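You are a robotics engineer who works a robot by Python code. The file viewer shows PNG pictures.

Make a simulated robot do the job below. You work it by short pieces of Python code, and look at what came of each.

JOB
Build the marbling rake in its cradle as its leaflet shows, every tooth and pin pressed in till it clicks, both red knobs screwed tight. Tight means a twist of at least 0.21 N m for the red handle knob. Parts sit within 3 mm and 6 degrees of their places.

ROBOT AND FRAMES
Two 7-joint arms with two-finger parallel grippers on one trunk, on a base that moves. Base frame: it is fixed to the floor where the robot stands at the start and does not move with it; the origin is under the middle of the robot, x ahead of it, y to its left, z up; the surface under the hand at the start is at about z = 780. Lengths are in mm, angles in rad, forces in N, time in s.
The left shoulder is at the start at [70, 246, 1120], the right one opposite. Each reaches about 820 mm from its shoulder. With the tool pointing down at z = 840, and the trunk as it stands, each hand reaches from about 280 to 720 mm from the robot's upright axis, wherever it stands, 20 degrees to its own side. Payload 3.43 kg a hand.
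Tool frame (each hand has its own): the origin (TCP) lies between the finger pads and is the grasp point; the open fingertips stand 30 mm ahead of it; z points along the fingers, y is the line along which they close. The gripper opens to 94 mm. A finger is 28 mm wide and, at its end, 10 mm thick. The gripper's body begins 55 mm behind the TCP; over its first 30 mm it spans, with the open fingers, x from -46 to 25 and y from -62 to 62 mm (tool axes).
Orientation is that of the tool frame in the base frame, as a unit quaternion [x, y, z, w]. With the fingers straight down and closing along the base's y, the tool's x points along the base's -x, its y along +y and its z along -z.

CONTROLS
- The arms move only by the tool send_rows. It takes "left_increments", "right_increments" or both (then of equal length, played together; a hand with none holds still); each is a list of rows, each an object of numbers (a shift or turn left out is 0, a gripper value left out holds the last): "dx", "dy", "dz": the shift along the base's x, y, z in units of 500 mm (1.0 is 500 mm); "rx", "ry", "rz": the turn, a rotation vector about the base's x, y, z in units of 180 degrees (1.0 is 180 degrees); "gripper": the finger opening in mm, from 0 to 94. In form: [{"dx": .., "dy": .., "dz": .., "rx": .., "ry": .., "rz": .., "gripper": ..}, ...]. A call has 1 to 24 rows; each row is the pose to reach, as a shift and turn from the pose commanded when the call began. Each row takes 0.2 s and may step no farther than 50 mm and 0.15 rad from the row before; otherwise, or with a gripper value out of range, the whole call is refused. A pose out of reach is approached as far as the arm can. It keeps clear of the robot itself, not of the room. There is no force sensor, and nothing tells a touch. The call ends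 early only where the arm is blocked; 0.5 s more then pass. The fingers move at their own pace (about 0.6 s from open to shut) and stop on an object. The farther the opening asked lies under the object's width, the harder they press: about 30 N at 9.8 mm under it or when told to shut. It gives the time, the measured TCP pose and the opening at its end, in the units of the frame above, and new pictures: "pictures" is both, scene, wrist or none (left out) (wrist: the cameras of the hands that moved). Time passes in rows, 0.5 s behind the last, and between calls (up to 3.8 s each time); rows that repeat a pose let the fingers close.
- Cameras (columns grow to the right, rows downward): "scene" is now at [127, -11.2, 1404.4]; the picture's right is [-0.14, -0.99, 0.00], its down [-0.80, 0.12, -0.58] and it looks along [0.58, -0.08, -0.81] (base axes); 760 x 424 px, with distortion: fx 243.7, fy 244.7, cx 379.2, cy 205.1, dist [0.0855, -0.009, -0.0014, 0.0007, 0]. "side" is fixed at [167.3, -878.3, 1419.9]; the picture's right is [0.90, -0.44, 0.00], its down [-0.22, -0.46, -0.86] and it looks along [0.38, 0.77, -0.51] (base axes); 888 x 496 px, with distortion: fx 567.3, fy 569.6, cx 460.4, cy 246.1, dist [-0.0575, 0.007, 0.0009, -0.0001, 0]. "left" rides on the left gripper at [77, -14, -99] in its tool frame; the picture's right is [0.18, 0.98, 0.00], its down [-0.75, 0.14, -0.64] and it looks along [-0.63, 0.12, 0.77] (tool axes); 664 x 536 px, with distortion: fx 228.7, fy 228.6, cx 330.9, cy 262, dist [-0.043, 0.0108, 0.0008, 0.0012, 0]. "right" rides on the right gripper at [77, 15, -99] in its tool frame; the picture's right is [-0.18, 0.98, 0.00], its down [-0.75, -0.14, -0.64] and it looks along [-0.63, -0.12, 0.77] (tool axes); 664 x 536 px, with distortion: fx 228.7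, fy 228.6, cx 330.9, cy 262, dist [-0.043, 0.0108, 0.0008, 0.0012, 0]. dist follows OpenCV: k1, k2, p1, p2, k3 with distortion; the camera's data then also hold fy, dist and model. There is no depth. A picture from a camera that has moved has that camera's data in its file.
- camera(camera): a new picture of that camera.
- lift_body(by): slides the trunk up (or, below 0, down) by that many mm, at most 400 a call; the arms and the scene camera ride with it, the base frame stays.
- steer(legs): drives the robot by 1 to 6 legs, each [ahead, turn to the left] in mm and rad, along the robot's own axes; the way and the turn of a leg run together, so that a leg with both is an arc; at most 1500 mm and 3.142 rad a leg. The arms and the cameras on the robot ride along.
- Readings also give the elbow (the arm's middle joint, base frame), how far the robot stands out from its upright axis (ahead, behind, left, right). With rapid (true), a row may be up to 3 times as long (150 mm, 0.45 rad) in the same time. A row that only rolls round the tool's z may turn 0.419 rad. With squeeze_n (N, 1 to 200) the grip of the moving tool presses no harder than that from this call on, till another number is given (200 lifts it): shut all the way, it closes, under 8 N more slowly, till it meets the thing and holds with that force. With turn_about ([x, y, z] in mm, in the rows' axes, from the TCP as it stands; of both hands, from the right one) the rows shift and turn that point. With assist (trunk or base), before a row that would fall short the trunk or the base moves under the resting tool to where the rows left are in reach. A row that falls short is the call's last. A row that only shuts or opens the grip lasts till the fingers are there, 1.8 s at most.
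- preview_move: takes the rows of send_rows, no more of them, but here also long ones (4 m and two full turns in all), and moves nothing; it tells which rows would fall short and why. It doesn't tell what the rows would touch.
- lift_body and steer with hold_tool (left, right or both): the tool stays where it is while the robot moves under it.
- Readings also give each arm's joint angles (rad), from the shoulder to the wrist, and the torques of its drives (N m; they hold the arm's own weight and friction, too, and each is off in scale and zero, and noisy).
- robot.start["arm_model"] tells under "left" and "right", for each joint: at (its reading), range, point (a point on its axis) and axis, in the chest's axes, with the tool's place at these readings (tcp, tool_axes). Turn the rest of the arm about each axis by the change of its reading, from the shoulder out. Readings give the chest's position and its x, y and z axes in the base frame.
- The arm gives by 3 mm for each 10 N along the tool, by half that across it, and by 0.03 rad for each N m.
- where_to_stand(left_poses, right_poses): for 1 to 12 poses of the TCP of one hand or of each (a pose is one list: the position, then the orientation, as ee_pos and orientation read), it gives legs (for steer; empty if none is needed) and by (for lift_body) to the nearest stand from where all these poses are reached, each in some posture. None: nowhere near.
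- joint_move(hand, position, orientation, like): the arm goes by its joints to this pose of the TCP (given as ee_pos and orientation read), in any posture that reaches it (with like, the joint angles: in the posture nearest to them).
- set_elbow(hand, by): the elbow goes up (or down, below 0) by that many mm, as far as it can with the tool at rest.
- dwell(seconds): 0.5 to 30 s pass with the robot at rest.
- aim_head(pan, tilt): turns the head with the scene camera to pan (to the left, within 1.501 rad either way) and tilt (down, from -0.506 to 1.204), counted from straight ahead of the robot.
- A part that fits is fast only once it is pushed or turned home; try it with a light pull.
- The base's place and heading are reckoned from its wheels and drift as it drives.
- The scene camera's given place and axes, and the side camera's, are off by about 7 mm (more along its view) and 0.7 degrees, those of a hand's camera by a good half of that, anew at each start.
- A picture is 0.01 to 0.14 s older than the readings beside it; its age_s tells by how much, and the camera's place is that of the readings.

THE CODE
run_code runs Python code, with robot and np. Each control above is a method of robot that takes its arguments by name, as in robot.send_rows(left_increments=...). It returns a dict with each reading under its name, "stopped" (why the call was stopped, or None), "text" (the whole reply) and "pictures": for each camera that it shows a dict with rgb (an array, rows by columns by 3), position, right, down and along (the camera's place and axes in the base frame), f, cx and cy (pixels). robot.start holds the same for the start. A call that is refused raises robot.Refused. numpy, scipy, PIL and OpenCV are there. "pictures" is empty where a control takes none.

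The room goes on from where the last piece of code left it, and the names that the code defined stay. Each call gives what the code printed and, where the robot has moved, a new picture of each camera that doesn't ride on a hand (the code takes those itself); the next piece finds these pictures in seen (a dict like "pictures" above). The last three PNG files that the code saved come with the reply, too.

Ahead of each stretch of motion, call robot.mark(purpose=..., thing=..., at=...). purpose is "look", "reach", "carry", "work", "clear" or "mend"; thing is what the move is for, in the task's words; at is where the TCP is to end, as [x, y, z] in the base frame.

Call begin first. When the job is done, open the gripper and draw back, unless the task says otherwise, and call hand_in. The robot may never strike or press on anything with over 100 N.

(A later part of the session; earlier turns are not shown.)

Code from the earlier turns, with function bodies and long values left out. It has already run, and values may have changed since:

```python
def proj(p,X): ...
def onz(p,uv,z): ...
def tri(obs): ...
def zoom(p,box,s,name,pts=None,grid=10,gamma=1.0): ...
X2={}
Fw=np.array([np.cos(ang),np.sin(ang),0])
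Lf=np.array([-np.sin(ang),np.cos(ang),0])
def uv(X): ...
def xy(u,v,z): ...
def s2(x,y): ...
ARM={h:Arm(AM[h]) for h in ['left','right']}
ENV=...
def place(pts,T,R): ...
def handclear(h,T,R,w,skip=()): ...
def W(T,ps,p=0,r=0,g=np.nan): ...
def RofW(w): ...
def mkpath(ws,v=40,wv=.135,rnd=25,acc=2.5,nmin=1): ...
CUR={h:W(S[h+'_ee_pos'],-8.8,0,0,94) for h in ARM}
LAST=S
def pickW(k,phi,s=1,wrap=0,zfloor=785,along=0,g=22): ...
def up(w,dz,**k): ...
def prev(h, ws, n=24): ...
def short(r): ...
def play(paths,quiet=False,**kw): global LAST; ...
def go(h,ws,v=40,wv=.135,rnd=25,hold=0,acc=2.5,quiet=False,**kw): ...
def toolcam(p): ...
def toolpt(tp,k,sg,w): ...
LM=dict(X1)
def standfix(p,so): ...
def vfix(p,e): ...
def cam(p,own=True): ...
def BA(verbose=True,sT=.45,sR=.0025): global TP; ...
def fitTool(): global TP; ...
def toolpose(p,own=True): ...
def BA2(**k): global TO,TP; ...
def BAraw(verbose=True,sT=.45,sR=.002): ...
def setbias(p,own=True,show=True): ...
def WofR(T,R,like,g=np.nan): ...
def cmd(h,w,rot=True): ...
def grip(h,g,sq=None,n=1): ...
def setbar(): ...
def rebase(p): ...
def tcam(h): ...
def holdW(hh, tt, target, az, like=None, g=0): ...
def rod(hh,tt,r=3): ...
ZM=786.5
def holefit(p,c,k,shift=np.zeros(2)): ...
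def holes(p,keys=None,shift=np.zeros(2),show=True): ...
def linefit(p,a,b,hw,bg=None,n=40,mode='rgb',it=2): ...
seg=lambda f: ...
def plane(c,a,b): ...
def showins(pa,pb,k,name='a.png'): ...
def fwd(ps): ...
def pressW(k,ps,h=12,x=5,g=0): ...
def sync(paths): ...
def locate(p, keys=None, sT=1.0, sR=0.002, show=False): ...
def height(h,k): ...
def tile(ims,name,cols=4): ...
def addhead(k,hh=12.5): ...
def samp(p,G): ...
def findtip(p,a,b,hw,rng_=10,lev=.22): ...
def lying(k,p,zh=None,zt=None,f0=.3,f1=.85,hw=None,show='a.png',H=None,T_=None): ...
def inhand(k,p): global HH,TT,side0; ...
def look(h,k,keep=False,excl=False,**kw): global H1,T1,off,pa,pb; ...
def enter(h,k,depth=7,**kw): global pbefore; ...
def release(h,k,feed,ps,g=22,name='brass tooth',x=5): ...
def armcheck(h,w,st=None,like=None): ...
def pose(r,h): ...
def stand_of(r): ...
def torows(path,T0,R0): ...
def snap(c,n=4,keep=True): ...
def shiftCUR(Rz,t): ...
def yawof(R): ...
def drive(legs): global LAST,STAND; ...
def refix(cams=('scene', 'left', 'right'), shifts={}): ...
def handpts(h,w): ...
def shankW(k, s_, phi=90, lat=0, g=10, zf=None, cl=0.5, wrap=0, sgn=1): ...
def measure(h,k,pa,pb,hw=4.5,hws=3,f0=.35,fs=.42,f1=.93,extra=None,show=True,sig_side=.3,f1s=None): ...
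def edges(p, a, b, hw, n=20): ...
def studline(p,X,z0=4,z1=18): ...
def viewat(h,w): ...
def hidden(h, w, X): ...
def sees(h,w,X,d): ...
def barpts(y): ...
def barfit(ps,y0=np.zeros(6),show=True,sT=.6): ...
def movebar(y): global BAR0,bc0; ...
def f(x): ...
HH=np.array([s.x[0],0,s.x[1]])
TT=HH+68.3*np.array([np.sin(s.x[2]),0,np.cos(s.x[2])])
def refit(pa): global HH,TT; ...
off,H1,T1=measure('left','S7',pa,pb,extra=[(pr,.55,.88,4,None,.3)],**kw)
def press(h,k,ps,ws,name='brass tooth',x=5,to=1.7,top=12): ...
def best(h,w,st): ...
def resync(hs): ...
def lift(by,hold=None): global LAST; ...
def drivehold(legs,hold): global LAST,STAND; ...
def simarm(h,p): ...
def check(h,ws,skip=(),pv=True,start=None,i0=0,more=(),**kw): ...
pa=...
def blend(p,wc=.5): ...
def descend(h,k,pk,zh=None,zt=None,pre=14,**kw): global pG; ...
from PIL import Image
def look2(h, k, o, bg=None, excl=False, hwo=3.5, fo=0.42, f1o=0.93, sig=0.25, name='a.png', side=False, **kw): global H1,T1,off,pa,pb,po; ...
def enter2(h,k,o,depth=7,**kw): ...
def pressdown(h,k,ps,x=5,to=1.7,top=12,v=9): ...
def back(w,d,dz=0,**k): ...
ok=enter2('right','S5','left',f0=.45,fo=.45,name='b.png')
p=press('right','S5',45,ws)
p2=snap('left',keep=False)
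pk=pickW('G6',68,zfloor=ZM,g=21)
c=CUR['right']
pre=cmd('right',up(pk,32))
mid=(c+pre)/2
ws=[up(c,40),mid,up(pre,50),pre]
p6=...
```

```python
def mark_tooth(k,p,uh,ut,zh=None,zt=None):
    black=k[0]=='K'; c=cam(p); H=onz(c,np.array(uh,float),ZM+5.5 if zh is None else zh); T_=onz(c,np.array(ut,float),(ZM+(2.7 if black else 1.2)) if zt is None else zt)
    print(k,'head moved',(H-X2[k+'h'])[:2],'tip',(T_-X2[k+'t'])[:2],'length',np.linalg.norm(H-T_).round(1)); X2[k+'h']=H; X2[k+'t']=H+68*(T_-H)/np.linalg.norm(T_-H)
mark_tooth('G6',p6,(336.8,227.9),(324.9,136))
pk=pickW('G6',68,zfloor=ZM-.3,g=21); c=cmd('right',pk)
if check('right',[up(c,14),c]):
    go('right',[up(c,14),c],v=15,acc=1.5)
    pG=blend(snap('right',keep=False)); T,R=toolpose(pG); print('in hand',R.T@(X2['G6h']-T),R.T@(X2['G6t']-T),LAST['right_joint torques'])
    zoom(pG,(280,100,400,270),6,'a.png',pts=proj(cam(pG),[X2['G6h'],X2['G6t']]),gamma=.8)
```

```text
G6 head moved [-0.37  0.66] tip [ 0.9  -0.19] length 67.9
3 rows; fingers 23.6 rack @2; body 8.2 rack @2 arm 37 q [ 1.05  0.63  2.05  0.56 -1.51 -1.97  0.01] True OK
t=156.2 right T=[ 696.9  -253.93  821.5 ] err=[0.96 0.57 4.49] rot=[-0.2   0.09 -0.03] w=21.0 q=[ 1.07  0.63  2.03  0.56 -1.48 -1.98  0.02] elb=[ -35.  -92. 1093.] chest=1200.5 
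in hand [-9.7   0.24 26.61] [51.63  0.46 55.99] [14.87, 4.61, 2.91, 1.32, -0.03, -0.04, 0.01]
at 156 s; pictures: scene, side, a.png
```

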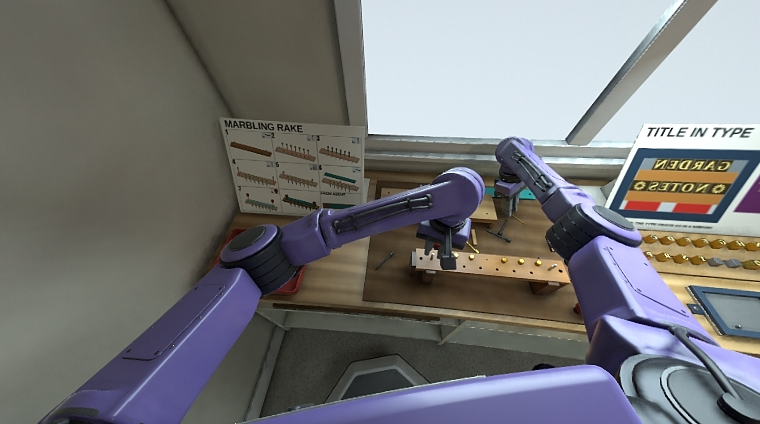

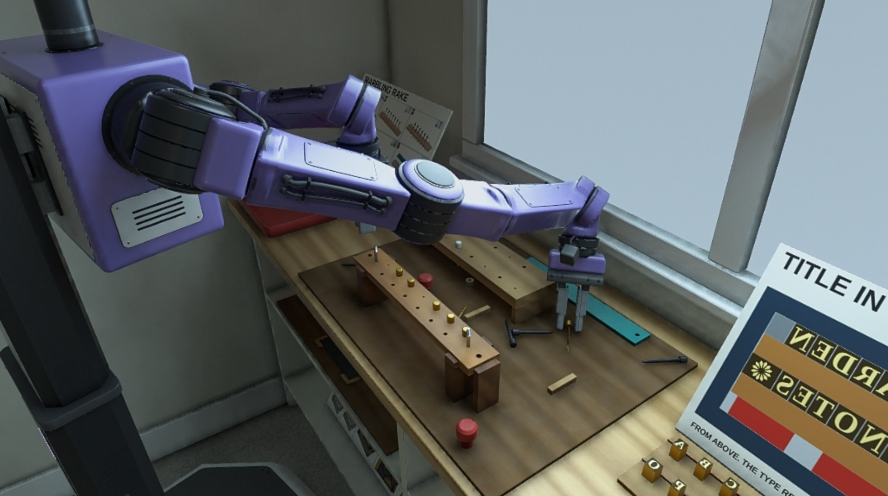

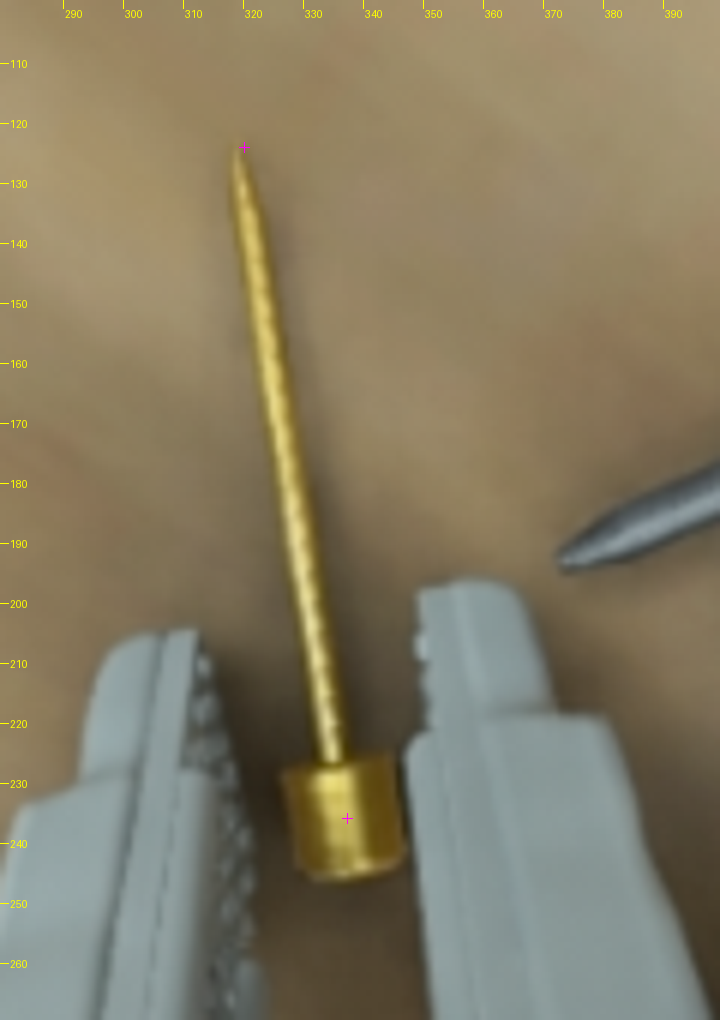

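```python
grip('right',0,15)
inhand('G6',pG)
p=snap('right',keep=False); T,R=toolpose(p); zoom(p,(280,100,400,270),6,'a.png',pts=proj(cam(p),[T+R@HH,T+R@TT]))
c=CUR['right']
for az in (45,55,65):
    iw=cmd('right',holdW(HH,TT,LM['S4']+[0,0,9],az)); w1=up(c,60); w1[:3]-=Lf*10
    mid=(c+iw)/2; mid[2]=985; mid[4]=5
    ws=[w1,mid,up(iw,40),iw]; print(az); check('right',ws,i0=2,more=[up(iw,-37),up(iw,0),pressW('S4',45,60),pressW('S4',45,2)])
for (u,v,z,ps) in [(-11,200,972,-13),(-11,260,972,-13),(-11,280,972,-25),(20,270,960,-25),(20,270,960,-41),(40,260,940,-30),(0,290,1000,-20)]:
    w=W(xy(u,v,z),ps,0,0,18); print((u,v,z,ps),[sees('left',w,LM[k]+[0,0,dz],fwd(55)) for k in('S4','S1') for dz in(0,50)])
```

```text
t=157.2 right T=[ 697.3  -253.83  821.5 ] err=[1.36 0.67 4.49] rot=[-0.15 -0.02 -0.02] w=10.7 q=[ 1.07  0.63  2.02  0.56 -1.49 -1.98  0.02] elb=[ -35.  -92. 1093.] chest=1200.5 
in hand [-9.7   0.   26.61] [51.63  0.   55.99] angle 64.40220515027055
45
18 rows; fingers 42.4 hS5 @17; body 46.6 frame @2 held [2, 24, 55, 57, 62, 77, 73, 69, 58, 49, 44, 35, 31, 31, 40, 34, 14, 6] arm 37 q [ 1.64  2.35  0.85  2.42 -0.73 -0.38 -1.35] True row 18, 19 (row 18: joint 4 at its end (1 is at the shoulder); short by 3.0 mm and 0.07 rad; another posture of the arm reach
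55
18 rows; fingers 43.1 hS5 @17; body 46.8 frame @2 held [2, 24, 55, 57, 63, 78, 76, 72, 62, 53, 46, 38, 32, 31, 39, 34, 14, 6] arm 37 q [ 1.55  2.22  0.96  2.32 -0.41 -0.55 -1.56] True OK
65
18 rows; fingers 44.1 hS5 @17; body 37.1 cr2 @17 held [2, 24, 55, 58, 63, 79, 79, 75, 66, 57, 49, 41, 34, 32, 39, 34, 14, 6] arm 37 q [ 1.39  2.08  1.12  2.21 -0.16 -0.72 -1.7 ] True OK
(-11, 200, 972, -13) [(array([129., 221.]), np.float64(18.5), np.float64(0.97)), (array([ 89., 251.]), np.float64(17.7), np.float64(0.8)), (array([245., 215.]), np.float64(19.3), np.float64(0.91)), (array([227., 244.]), np.float64(12.8), np.float64(0.75))]
(-11, 260, 972, -13) [(array([ 73., 224.]), np.float64(23.1), np.float64(1.01)), (array([ 21., 254.]), np.float64(23.1), np.float64(0.83)), (array([186., 217.]), np.float64(18.4), np.float64(0.93)), (array([156., 247.]), np.float64(10.5), np.float64(0.77))]
(-11, 280, 972, -25) [(array([103., 267.]), np.float64(13.6), np.float64(1.27)), (array([ 66., 300.]), np.float64(13.6), np.float64(1.08)), (array([189., 246.]), np.float64(11.1), np.float64(1.09)), (array([163., 278.]), np.float64(2.9), np.float64(0.92))]
(20, 270, 960, -25) [(array([ 77., 251.]), np.float64(18.8), np.float64(1.18)), (array([ 28., 286.]), np.float64(18.8), np.float64(0.98)), (array([172., 225.]), np.float64(16.0), np.float64(1.0)), (array([138., 258.]), np.float64(10.1), np.float64(0.82))]
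(20, 270, 960, -41) [(array([138., 297.]), np.float64(4.4), np.float64(1.54)), (array([109., 332.]), np.float64(4.4), np.float64(1.33)), (array([202., 258.]), np.float64(8.1), np.float64(1.22)), (array([178., 293.]), np.float64(-1.6), np.float64(1.03))]
(40, 260, 940, -30) [(array([ 70., 264.]), np.float64(17.8), np.float64(1.19)), (array([ 15., 304.]), np.float64(17.8), np.float64(0.96)), (array([162., 228.]), np.float64(15.3), np.float64(0.97)), (array([122., 266.]), np.float64(11.4), np.float64(0.78))]
(0, 290, 1000, -20) [(array([ 88., 231.]), np.float64(20.7), np.float64(1.27)), (array([ 48., 257.]), np.float64(20.7), np.float64(1.08)), (array([178., 214.]), np.float64(18.9), np.float64(1.12)), (array([152., 240.]), np.float64(12.7), np.float64(0.95))]
at 157 s; pictures: scene, side, a.png
```

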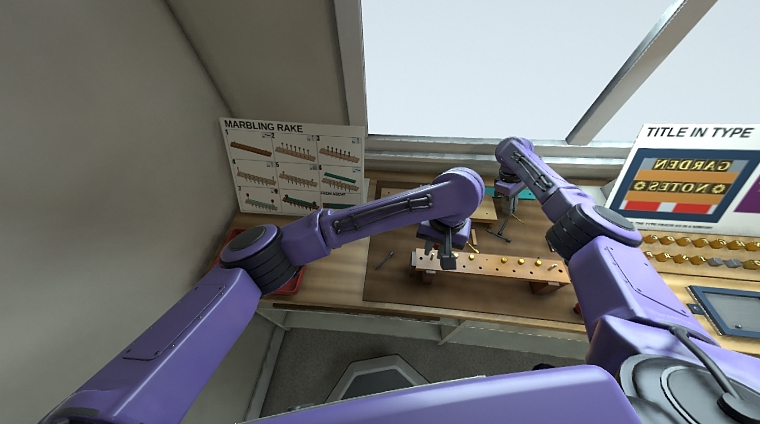

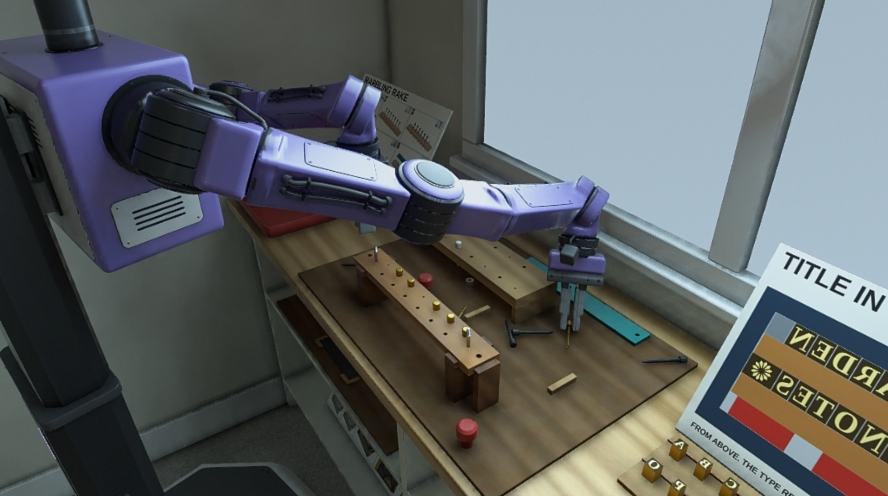

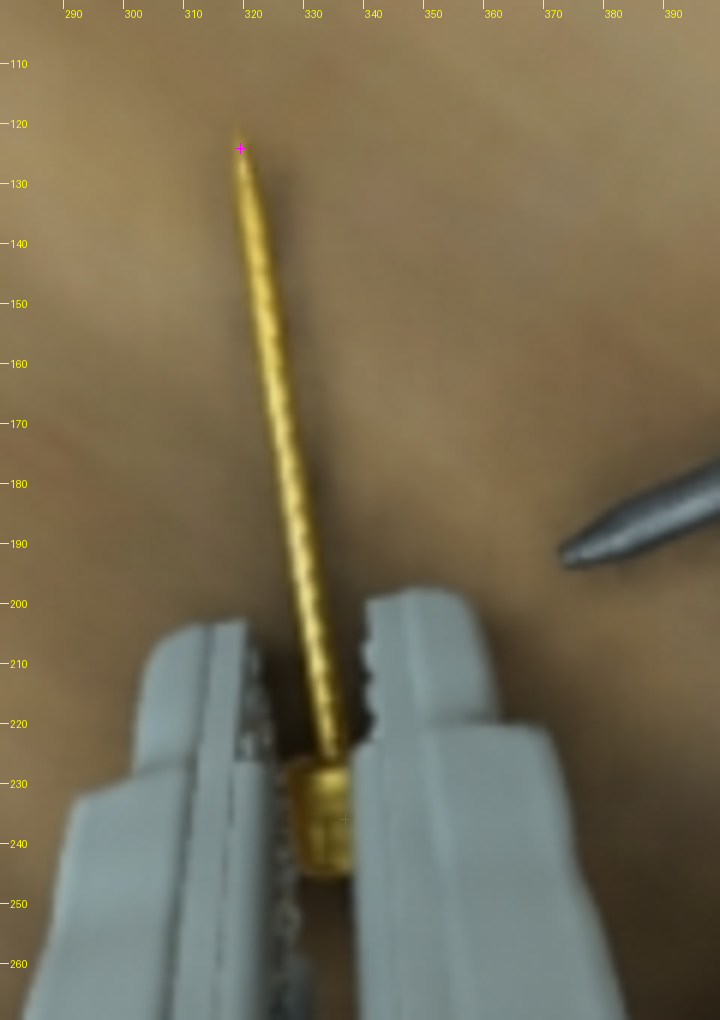

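```python
from scipy.spatial import cKDTree
def handgap(wl,wr):
    A=np.vstack([place(x,wl[:3],RofW(wl)) for x in handpts('left',max(wl[6],0))]); B=np.vstack([place(x,wr[:3],RofW(wr)) for x in handpts('right',max(wr[6],0))])
    D=np.linalg.norm(A[:,None,:3]-B[None,:,:3],axis=-1)-A[:,None,3]-B[None,:,3]; return round(D.min(),1)
iw=cmd('right',holdW(HH,TT,LM['S4']+[0,0,9],57))
for w in [iw,up(iw,-37),pressW('S4',57,65),pressW('S4',57,12),pressW('S4',70,65),pressW('S4',80,65)]: print(handgap(CUR['left'],w))
print(uv(LAST['left_elbow']))
```

```text
113.7
122.1
38.2
42.0
37.5
37.2
[-122.94  454.96 1099.9 ]
at 157 s; pictures: none, as the robot has not moved
```

```python
c=CUR['right']; w1=up(c,60); w1[:3]-=Lf*10+Fw*8
mid=(c+iw)/2; mid[2]=985; mid[4]=5
ws=[w1,mid,up(iw,40),iw]
if check('right',ws,i0=2,more=[up(iw,-37),up(iw,0),pressW('S4',57,60),pressW('S4',57,2)]):
    robot.mark(purpose='carry',thing='brass tooth to its hole in the bar',at=iw[:3].tolist())
    go('right',ws)
    look2('right','S4','left')
```

```text
17 rows; fingers 43.3 hS5 @16; body 48.7 cr2 @16 held [3, 26, 57, 57, 66, 79, 75, 68, 57, 48, 41, 34, 31, 38, 35, 14, 6] arm 38 q [ 1.52  2.19  0.99  2.3  -0.35 -0.59 -1.6 ] True OK
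t=161.3 right T=[ 445.17 -193.48  949.6 ] err=[1.97 0.05 1.21] rot=[-0.09  0.03  0.04] w=10.6 q=[ 1.59  2.23  0.97  2.31 -0.45 -0.63 -1.48] elb=[-385. -268. 1178.] chest=1196.8 
bias [ 0.41 -0.35  2.38] [ 0.1  -0.03  0.08] true-reading [-1.57 -0.39  1.17]
holes 12 9
right shift px [-0.47  0.07] [ 0.04 -0.01] fit 0.28 width 5.6 hole res [ 0.19 -0.12]
left shift px [-1.73 -1.76] [-2.06 -2.11] fit 0.1 width 3.8 hole res [-0.03 -0.05]
tip shift [-1.13 -2.32] head shift [-0.24 -1.33] sd [0.24 0.34] tip-hole [-1.39 -2.9   8.81] lean deg [-0.66 -0.48]
at 161 s; pictures: scene, side, a.png
```

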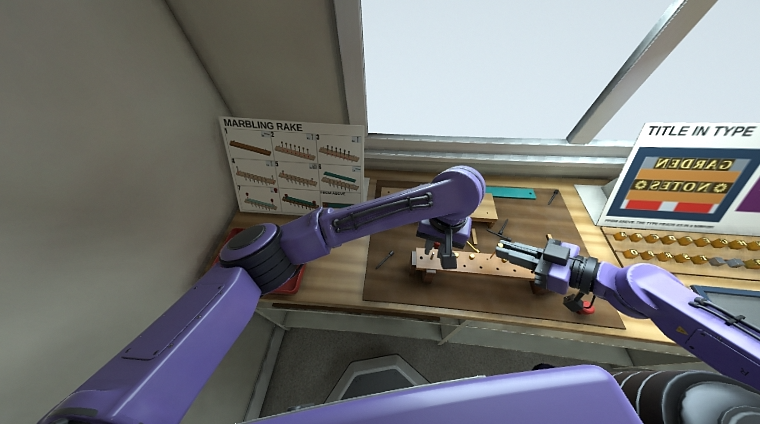

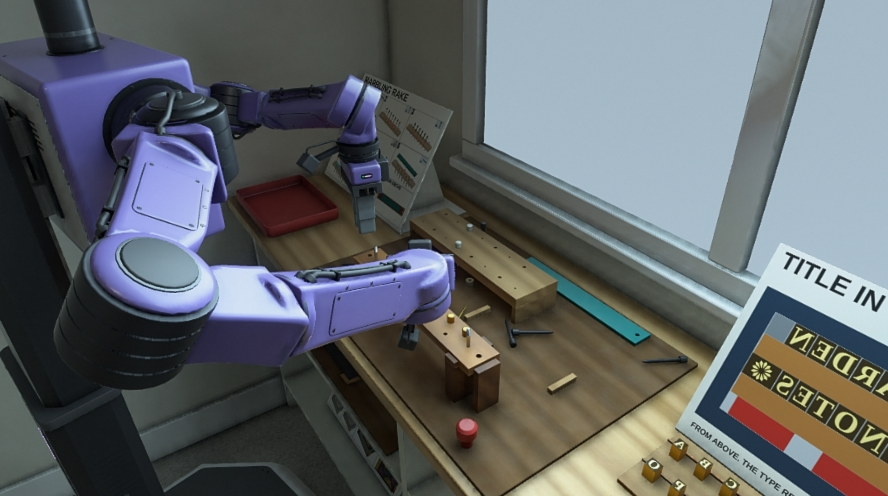

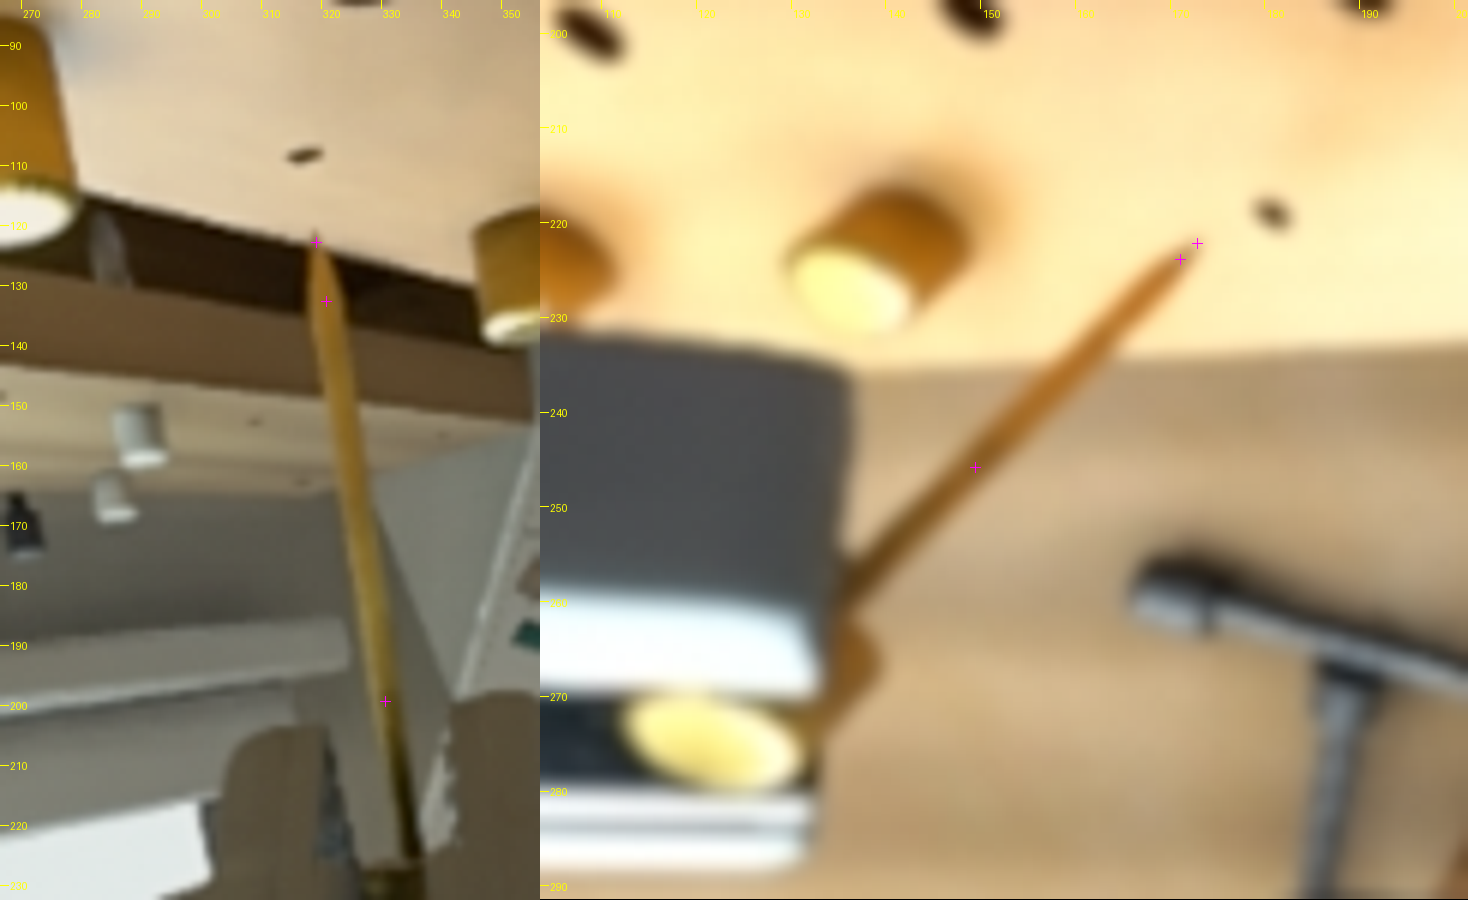

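```python
refit(pa); off,H1,T1=measure('right','S4',pa,None,extra=[(po,.42,.93,3.5,None,.25)])
ok=enter2('right','S4','left',name='b.png')
if ok:
    ws,top=release('right','S4',28+off[2],57,g=24); print(top)
    p1=snap('right',keep=False); p2=snap('left',keep=False)
    tile([zoom(p1,(260,130,420,280),5,None),zoom(p2,(90,190,210,300),6.5,None)],'a.png')
```

```text
right shift px [-0.02  0.  ] [ 0.16 -0.02] fit 0.27 width 5.5 hole res [ 0.19 -0.12]
left shift px [-0.16 -0.15] [-0.16 -0.16] fit 0.12 width 3.9 hole res [-0.03 -0.05]
tip shift [-0.05 -0.16] head shift [ 0.07 -0.16] sd [0.24 0.34] tip-hole [-1.44 -3.06  8.81] lean deg [-0.76 -0.47]
t=162.8 right T=[ 446.14 -190.37  935.8 ] err=[1.5  0.1  3.22] rot=[-0.18  0.16  0.02] w=10.6 q=[ 1.63  2.21  0.9   2.28 -0.46 -0.6  -1.52] elb=[-377. -268. 1170.] chest=1196.8 
bias [ 0.71 -0.38  3.3 ] [ 0.02 -0.02  0.13] true-reading [-0.79 -0.48  0.08]
holes 12 8
right shift px [ 0.34 -0.05] [ 0.28 -0.04] fit 0.31 width 5.8 hole res [0. 0.]
left shift px [-0.64 -0.6 ] [0.21 0.2 ] fit 0.12 width 3.7 hole res [0. 0.]
tip shift [0.01 0.31] head shift [-0.48 -0.34] sd [0.3 0.4] tip-hole [ 0.28  0.19 -6.11] lean deg [-0.36 -0.01]
entered
clear ((np.float64(10.0), 'hS5'), (np.float64(27.3), 'cr2'))
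t=164.5 right T=[ 445.64 -189.88  912.4 ] err=[1.   0.59 1.7 ] rot=[-0.1   0.21  0.07] w=23.7 q=[ 1.7   2.18  0.79  2.23 -0.45 -0.59 -1.59] elb=[-371. -269. 1158.] chest=1196.7 
13 rows; fingers 6.0 tmp @12; body 59.9 cr2 @2 arm 80 q [ 0.44  1.53  2.53  2.32 -1.16 -1.78  0.57] True OK
47.0
at 165 s; pictures: scene, side, b.png, a.png
```

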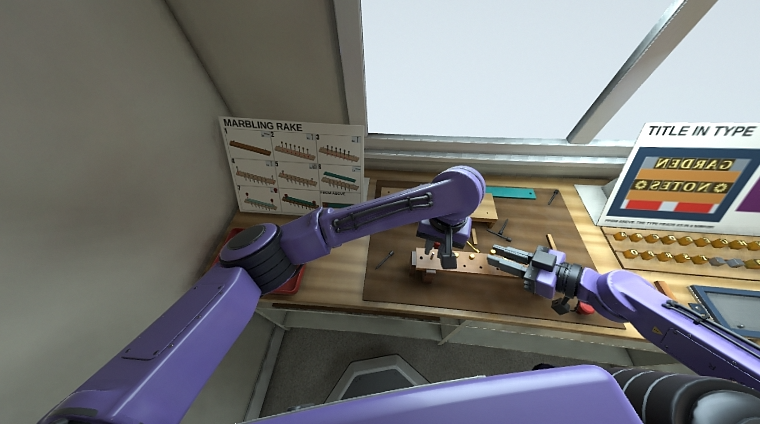

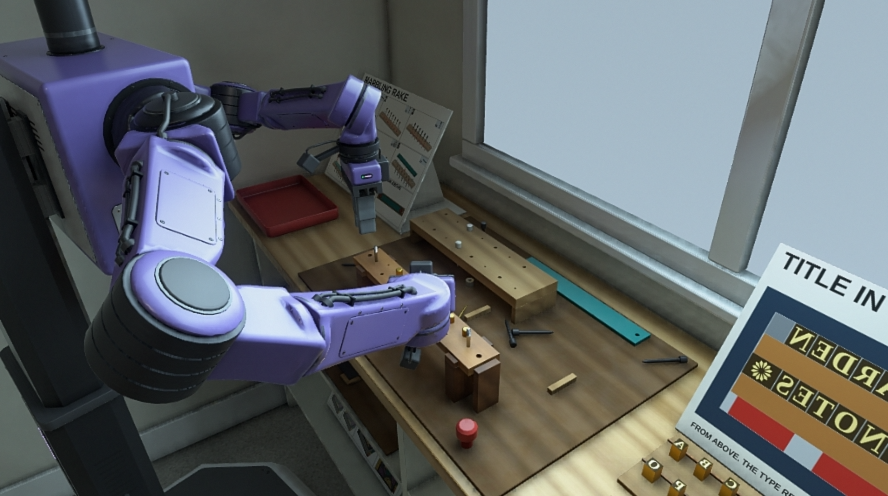

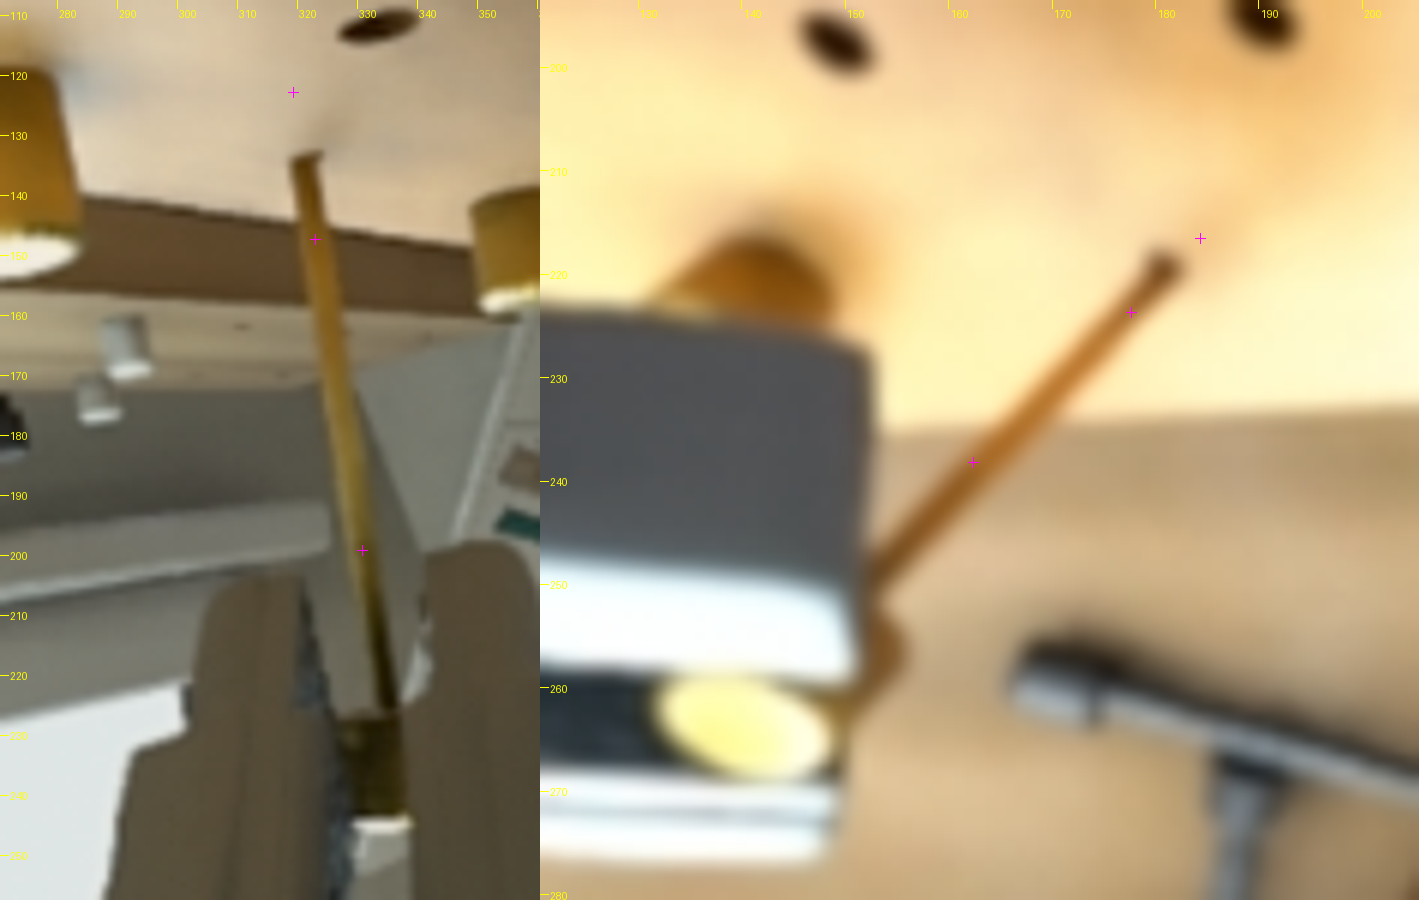

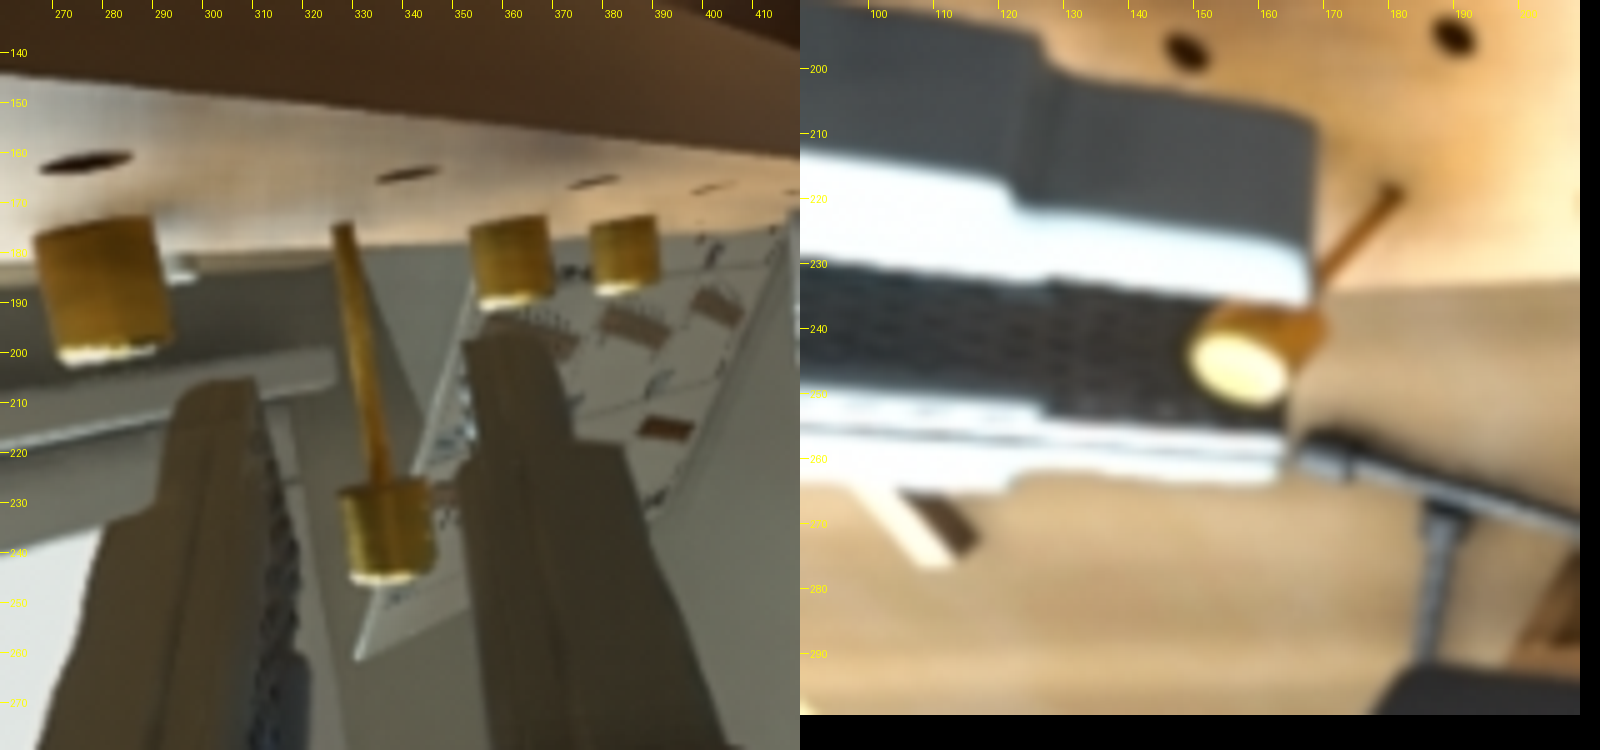

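```python
print([handgap(CUR['left'],w) for w in ws])
p=press('right','S4',57,ws)
p2=snap('left',keep=False)
tile([zoom(p,(260,130,420,280),5,None),zoom(p2,(90,190,210,300),6.5,None)],'a.png')
print(LAST['stands out'],LAST['robot x, y, heading'])
```

```text
[np.float64(103.6), np.float64(81.3), np.float64(38.3), np.float64(39.1)]
bias [ 1.1  -0.58  2.77] [ 0.12  0.15 -0.32] true-reading [ 0.88 -0.05  0.06]
cmd tip -1.07  seen tip 12.20  reading 12.1 n=6 tq [0.06, 4.18, -0.9, 0.47, 0.72, 0.69, 0.14]
[425.0, 272.0, 313.0, 601.0] [-3.0, 0.2, 0.384]
at 170 s; pictures: scene, side, a.png
```

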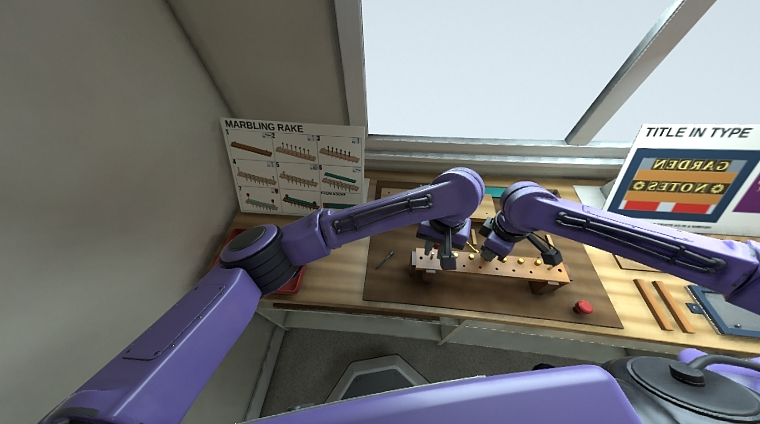

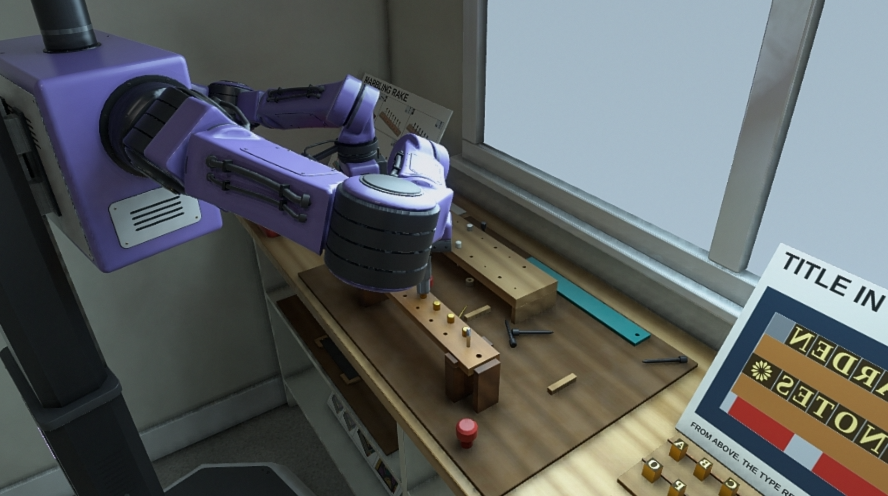

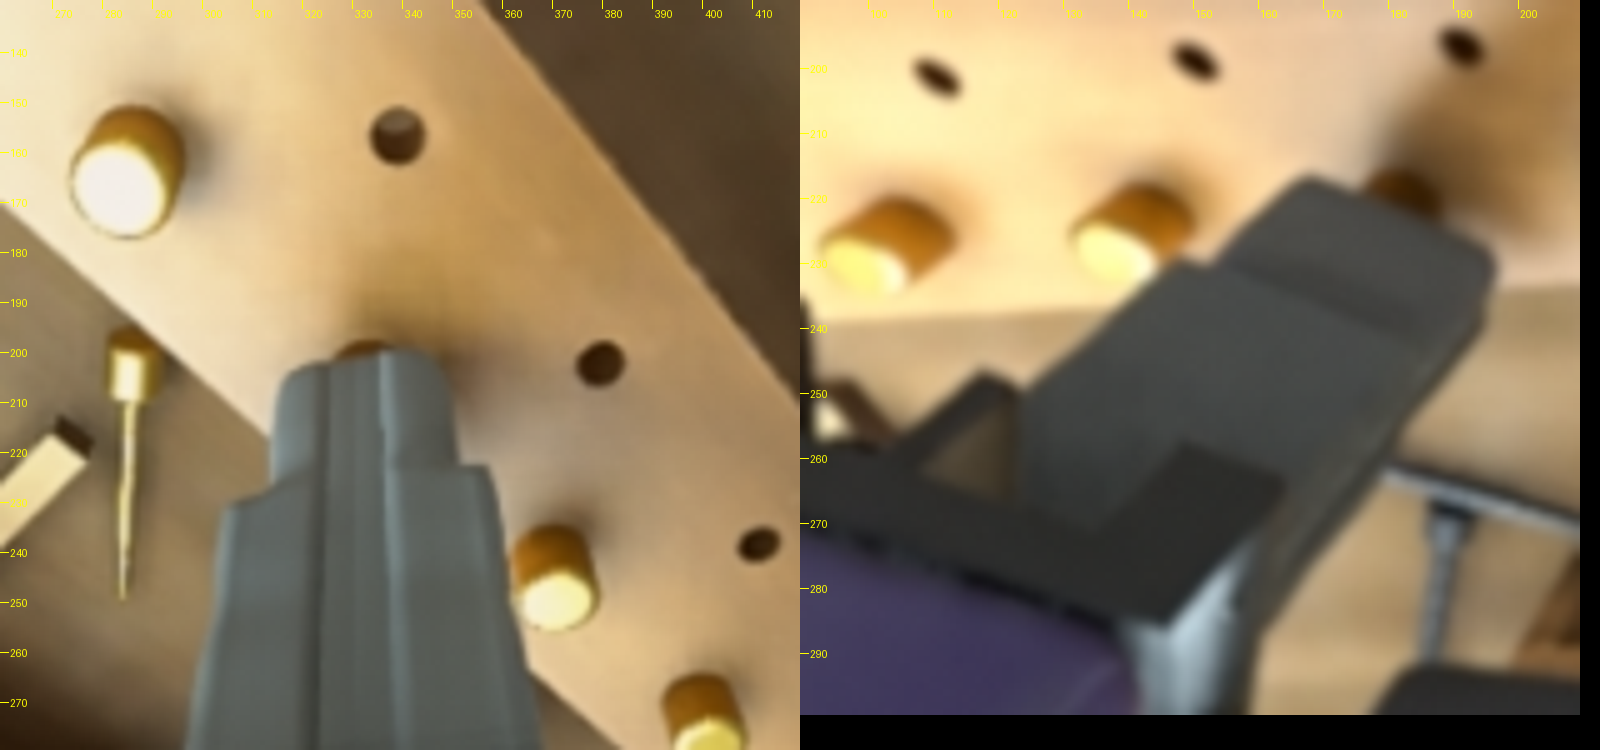

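```python
for nm,a,b in [('head',(285.3,203),(623.3,139.3)),('tip',(284,249.7),(580.6,236.6))]:
    r=tri([(cam(p),a),(cam(p6),b)]); print(nm,r,uv(r[0]))
pS4=p
mark_tooth('G4',pS4,(285.3,203),(284,249.7)); print(uv(X2['G4h']),uv(X2['G4t']))
for a in [(271,213),(277.5,216.5),(278,221),(271.5,218)]: print(uv(onz(cam(p),np.array(a,float),ZM if a[1]<217 else 796)))
ENV['st1']=(97,150,-12.5,-3.5,785,796.5)
for s_ in (1,-1):
  for phi in (92,96,100,104,108):
    pk=pickW('G4',phi,s=s_,zfloor=ZM,g=20); R=RofW(pk); print(s_,phi,pk[3:5],handclear('right',pk[:3],R,20),R.T@(X2['G4h']-pk[:3]))
print(ARM['right'].rng, ARM['left'].rng)
```

```text
head (array([ 515.87, -165.08,  794.98]), [[0.2, 0.5], [-0.5, -0.7]]) [ 73.98 -11.53 794.98]
tip (array([ 562.68, -116.73,  788.19]), [[0.2, 0.7], [-0.8, -1.0]]) [127.63  29.09 788.19]
G4 head moved [ 1.76 -0.19] tip [-0.51 -0.66] length 65.7
[ 75.15 -11.46 792.  ] [129.06  29.73 787.55]
[ 98.73 -13.66 786.5 ]
[ 96.94  -5.94 786.5 ]
[ 95.43  -4.2  796.  ]
[ 97.61 -11.36 796.  ]
1 92 [-142.62    2.  ] ((np.float64(-2.1), 'st1'), (np.float64(3.0), 'bar')) [-5.75 -0.   25.69]
1 96 [-142.62    6.  ] ((np.float64(-0.1), 'st1'), (np.float64(6.6), 'bar')) [-3.08  0.   26.77]
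1 100 [-142.62   10.  ] ((np.float64(1.6), 'st1'), (np.float64(9.7), 'bar')) [-0.24  0.   27.43]
1 104 [-142.62   14.  ] ((np.float64(4.5), 'st1'), (np.float64(12.2), 'bar')) [ 3.12  0.   27.56]
1 108 [-142.62   18.  ] ((np.float64(7.3), 'st1'), (np.float64(14.5), 'bar')) [ 6.53  0.   27.17]
-1 92 [37.38 -2.  ] ((np.float64(-2.1), 'st1'), (np.float64(2.7), 'bar')) [ 5.75  0.   25.69]
-1 96 [37.38 -6.  ] ((np.float64(-0.1), 'st1'), (np.float64(6.1), 'bar')) [ 3.08 -0.   26.77]
-1 100 [ 37.38 -10.  ] ((np.float64(1.6), 'st1'), (np.float64(9.2), 'bar')) [ 0.24 -0.   27.43]
-1 104 [ 37.38 -14.  ] ((np.float64(4.5), 'st1'), (np.float64(11.8), 'bar')) [-3.12 -0.   27.56]
-1 108 [ 37.38 -18.  ] ((np.float64(7.3), 'st1'), (np.float64(14.0), 'bar')) [-6.53 -0.   27.17]
[[-1.15  2.97]
 [-0.4   2.57]
 [-2.57  2.57]
 [ 0.03  2.51]
 [-2.86  2.86]
 [-2.86  2.86]
 [-3.    3.  ]] [[-1.15  2.97]
 [-0.4   2.57]
 [-2.57  2.57]
 [ 0.03  2.51]
 [-2.86  2.86]
 [-2.86  2.86]
 [-3.    3.  ]]
at 170 s; pictures: none, as the robot has not moved
```

```python
X2['G4h']=xy(74.3,-11.6,792); X2['G4t']=X2['G4h']+68*(xy(128.5,29.3,787.7)-X2['G4h'])/np.linalg.norm(xy(128.5,29.3,787.7)-X2['G4h'])
c=CUR['right']
for s_,wr in ((1,1),(-1,0)):
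    pk=pickW('G4',102,s=s_,wrap=wr,zfloor=ZM,g=20,along=4); R=RofW(pk); hh,tt=R.T@(X2['G4h']-pk[:3]),R.T@(X2['G4t']-pk[:3])
    print('s',s_,pk,handclear('right',pk[:3],R,20),short(prev('right',[up(c,50),up(pk,130),pk])))
    for az in ((25,35,45,55,65) if s_>0 else (45,70,90,110,130)):
        iw=holdW(hh,tt,LM['S1']+[0,0,9],az); lo=up(iw,-37,g=20)
        m=up(pk,170); m[3]=iw[3]; m[4]=0
        print(az,iw[3:5],handclear('right',lo[:3],RofW(lo),20),armcheck('right',iw),armcheck('right',lo),short(prev('right',[up(c,50),up(pk,130),pk,up(pk,130),m,up(iw,30),lo])))
```

```text
s 1 [ 516.43 -164.86  819.26  217.04   12.      0.     20.  ] ((np.float64(7.8), 'st1'), (np.float64(8.4), 'bar')) OK
25 [25.   98.38] ((np.float64(1.3), 'stud1'), (np.float64(5.7), 'mat')) arm env 103..103 q4 2.35 arm env 70..71 q4 2.22 row 21, 22, 23, 24 (row 21: joint 4 at its end (1 is at the shoulder); short by 18.0 mm and 0.209 rad; another posture of the
35 [35.   98.38] ((np.float64(0.8), 'stud1'), (np.float64(4.8), 'mat')) arm env 92..92 q4 2.32 arm env 61..61 q4 2.19 row 21, 22, 23, 24 (row 21: joint 4 at its end (1 is at the shoulder); short by 12.0 mm and 0.14 rad; another posture of the 
45 [45.   98.38] ((np.float64(2.2), 'stud1'), (np.float64(4.8), 'mat')) arm env 69..69 q4 2.27 arm env 53..53 q4 2.15 row 21, 22, 23, 24 (row 21: joint 4 at its end (1 is at the shoulder); short by 11.0 mm and 0.122 rad; another posture of the
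55 [55.   98.38] ((np.float64(4.5), 'stud1'), (np.float64(2.5), 'bar')) arm env 44..44 q4 2.20 arm env 31..31 q4 2.08 OK
65 [65.   98.38] ((np.float64(7.6), 'stud1'), (np.float64(-5.9), 'bar')) arm env 18..18 q4 2.12 arm env -1..-1 q4 2.00 OK
s -1 [ 516.43 -164.86  819.26   37.04  -12.      0.     20.  ] ((np.float64(7.8), 'st1'), (np.float64(8.2), 'bar')) OK
45 [225.   -98.38] ((np.float64(2.2), 'stud1'), (np.float64(-4.5), 'bar')) arm env 69..69 q4 2.27 arm env 53..53 q4 2.15 row 21, 22, 23, 24 (row 21: joint 4 at its end (1 is at the shoulder); short by 32.0 mm and 0.541 rad; another posture of the
70 [250.   -98.38] ((np.float64(7.4), 'hS3'), (np.float64(-17.4), 'bar')) arm env 7..7 q4 2.07 arm env -17..-17 q4 1.95 OK
90 [270.   -98.38] ((np.float64(8.0), 'hS3'), (np.float64(-46.0), 'hS6')) arm env -16..-16 q4 1.85 arm env -46..-46 q4 1.74 OK
110 [290.   -98.38] ((np.float64(7.4), 'hS3'), (np.float64(-7.6), 'bar')) arm env 13..21 q4 1.61 arm env -18..3 q4 1.49 OK
130 [310.   -98.38] ((np.float64(13.4), 'hS2'), (np.float64(-12.2), 'rack')) arm env 17..25 q4 1.36 arm env -12..-12 q4 1.23 OK
at 170 s; pictures: scene, side
```

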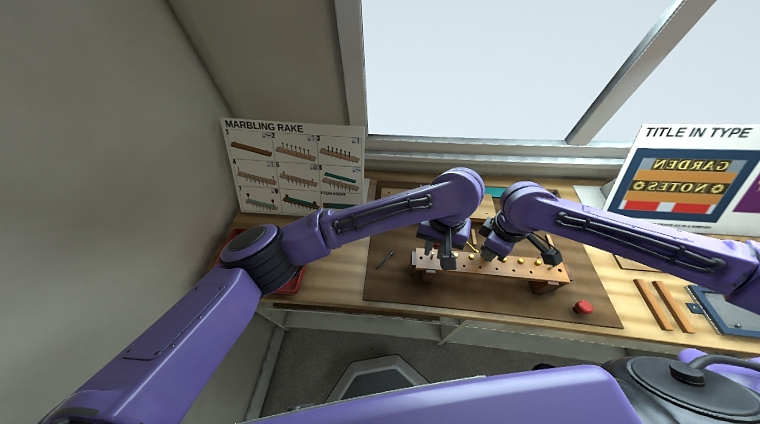

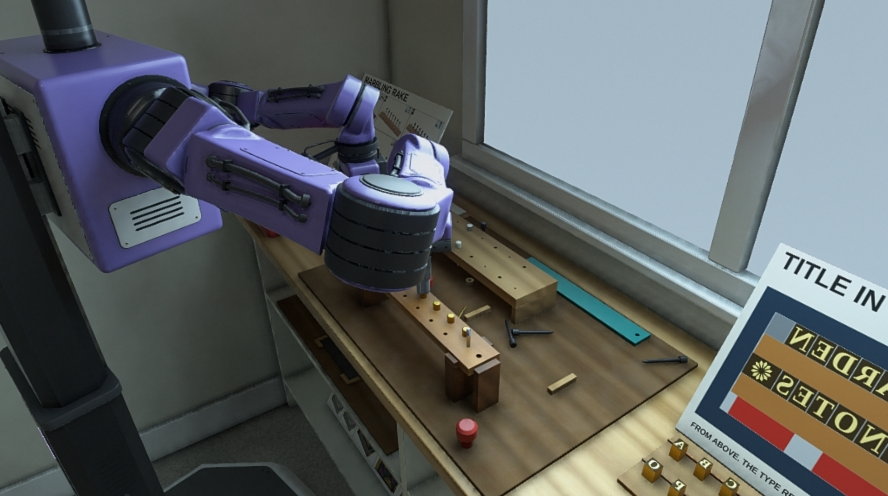

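```python
def go2(wl,wr,delay=(0,0),quiet=False,sq=None,**kw):
    P={}
    for h,ws,d in (('left',wl,delay[0]),('right',wr,delay[1])):
        p=mkpath([CUR[h]]+list(ws),**kw); P[h]=np.vstack([[CUR[h]]*d,p]) if d else p
    n=max(len(p) for p in P.values()); Q={h:np.vstack([p]+[p[-1:]]*(n-len(p))) for h,p in P.items()}
    g=min(handgap(a,b) for a,b in zip(Q['left'],Q['right'])); print('gap',g); assert g>20
    return play(P,quiet,**({'squeeze_n':sq} if sq else {}))
pk=pickW('G4',102,s=1,wrap=1,zfloor=ZM,g=20,along=4); c=CUR['right']; pre=cmd('right',back(pk,40))
m=cmd('right',back(pk,125)); m[3]=200; m[4]=8
ws=[up(c,38),m,back(pre,45),pre]
wl=[W(xy(-15,238,965),5,0,0,0)]
print(sees('left',wl[0],LM['S1'],fwd(55)),sees('left',wl[0],LM['S1']+[0,0,50],fwd(55)))
if check('right',ws,i0=3,more=[pk]) and check('left',wl):
    robot.mark(purpose='reach',thing='brass tooth',at=pk[:3].tolist())
    go2(wl,ws)
    p4=blend(snap('right',keep=False)); u=proj(cam(p4),[X2['G4h'],X2['G4t']]); print(u); zoom(p4,(270,110,400,260),7,'a.png',pts=u,gamma=.8); Image.fromarray(p4['rgb']).resize((1328,1072),Image.LANCZOS).save('b.png')
```

```text
(array([186., 184.]), np.float64(26.8), np.float64(0.75)) (array([151., 211.]), np.float64(19.6), np.float64(0.6))
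26 rows; fingers 22.3 bar @25; body 36.9 hS3 @25 arm 109 q [ 0.58  1.09  2.29  1.82 -1.27 -2.08 -2.25] True OK
5 rows; fingers 37.8 stud1 @0; body 119.8 stud1 @2 arm 177 q [ 1.18  0.08  1.78  1.67 -1.15 -2.22  2.15] True OK
gap 48.1
t=176.1 left T=[388.43  66.75 965.5 ] err=[-1.34 -1.15  0.5 ] rot=[ 0.09  0.24 -0.01] w=0.1 q=[ 1.19  0.09  1.77  1.69 -1.15 -2.21  2.16] elb=[-130.  549. 1103.] chest=1202.1 
t=176.1 right T=[ 521.42 -158.61  857.9 ] err=[ 0.3  -0.29  2.29] rot=[ 0.11 -0.04 -0.27] w=20.1 q=[ 0.77  1.15  2.06  1.84 -1.24 -1.97 -2.28] elb=[-126. -215. 1110.] chest=1202.1 
[[333.6  190.19]
 [313.07  81.17]]
at 176 s; pictures: scene, side, a.png, b.png
```

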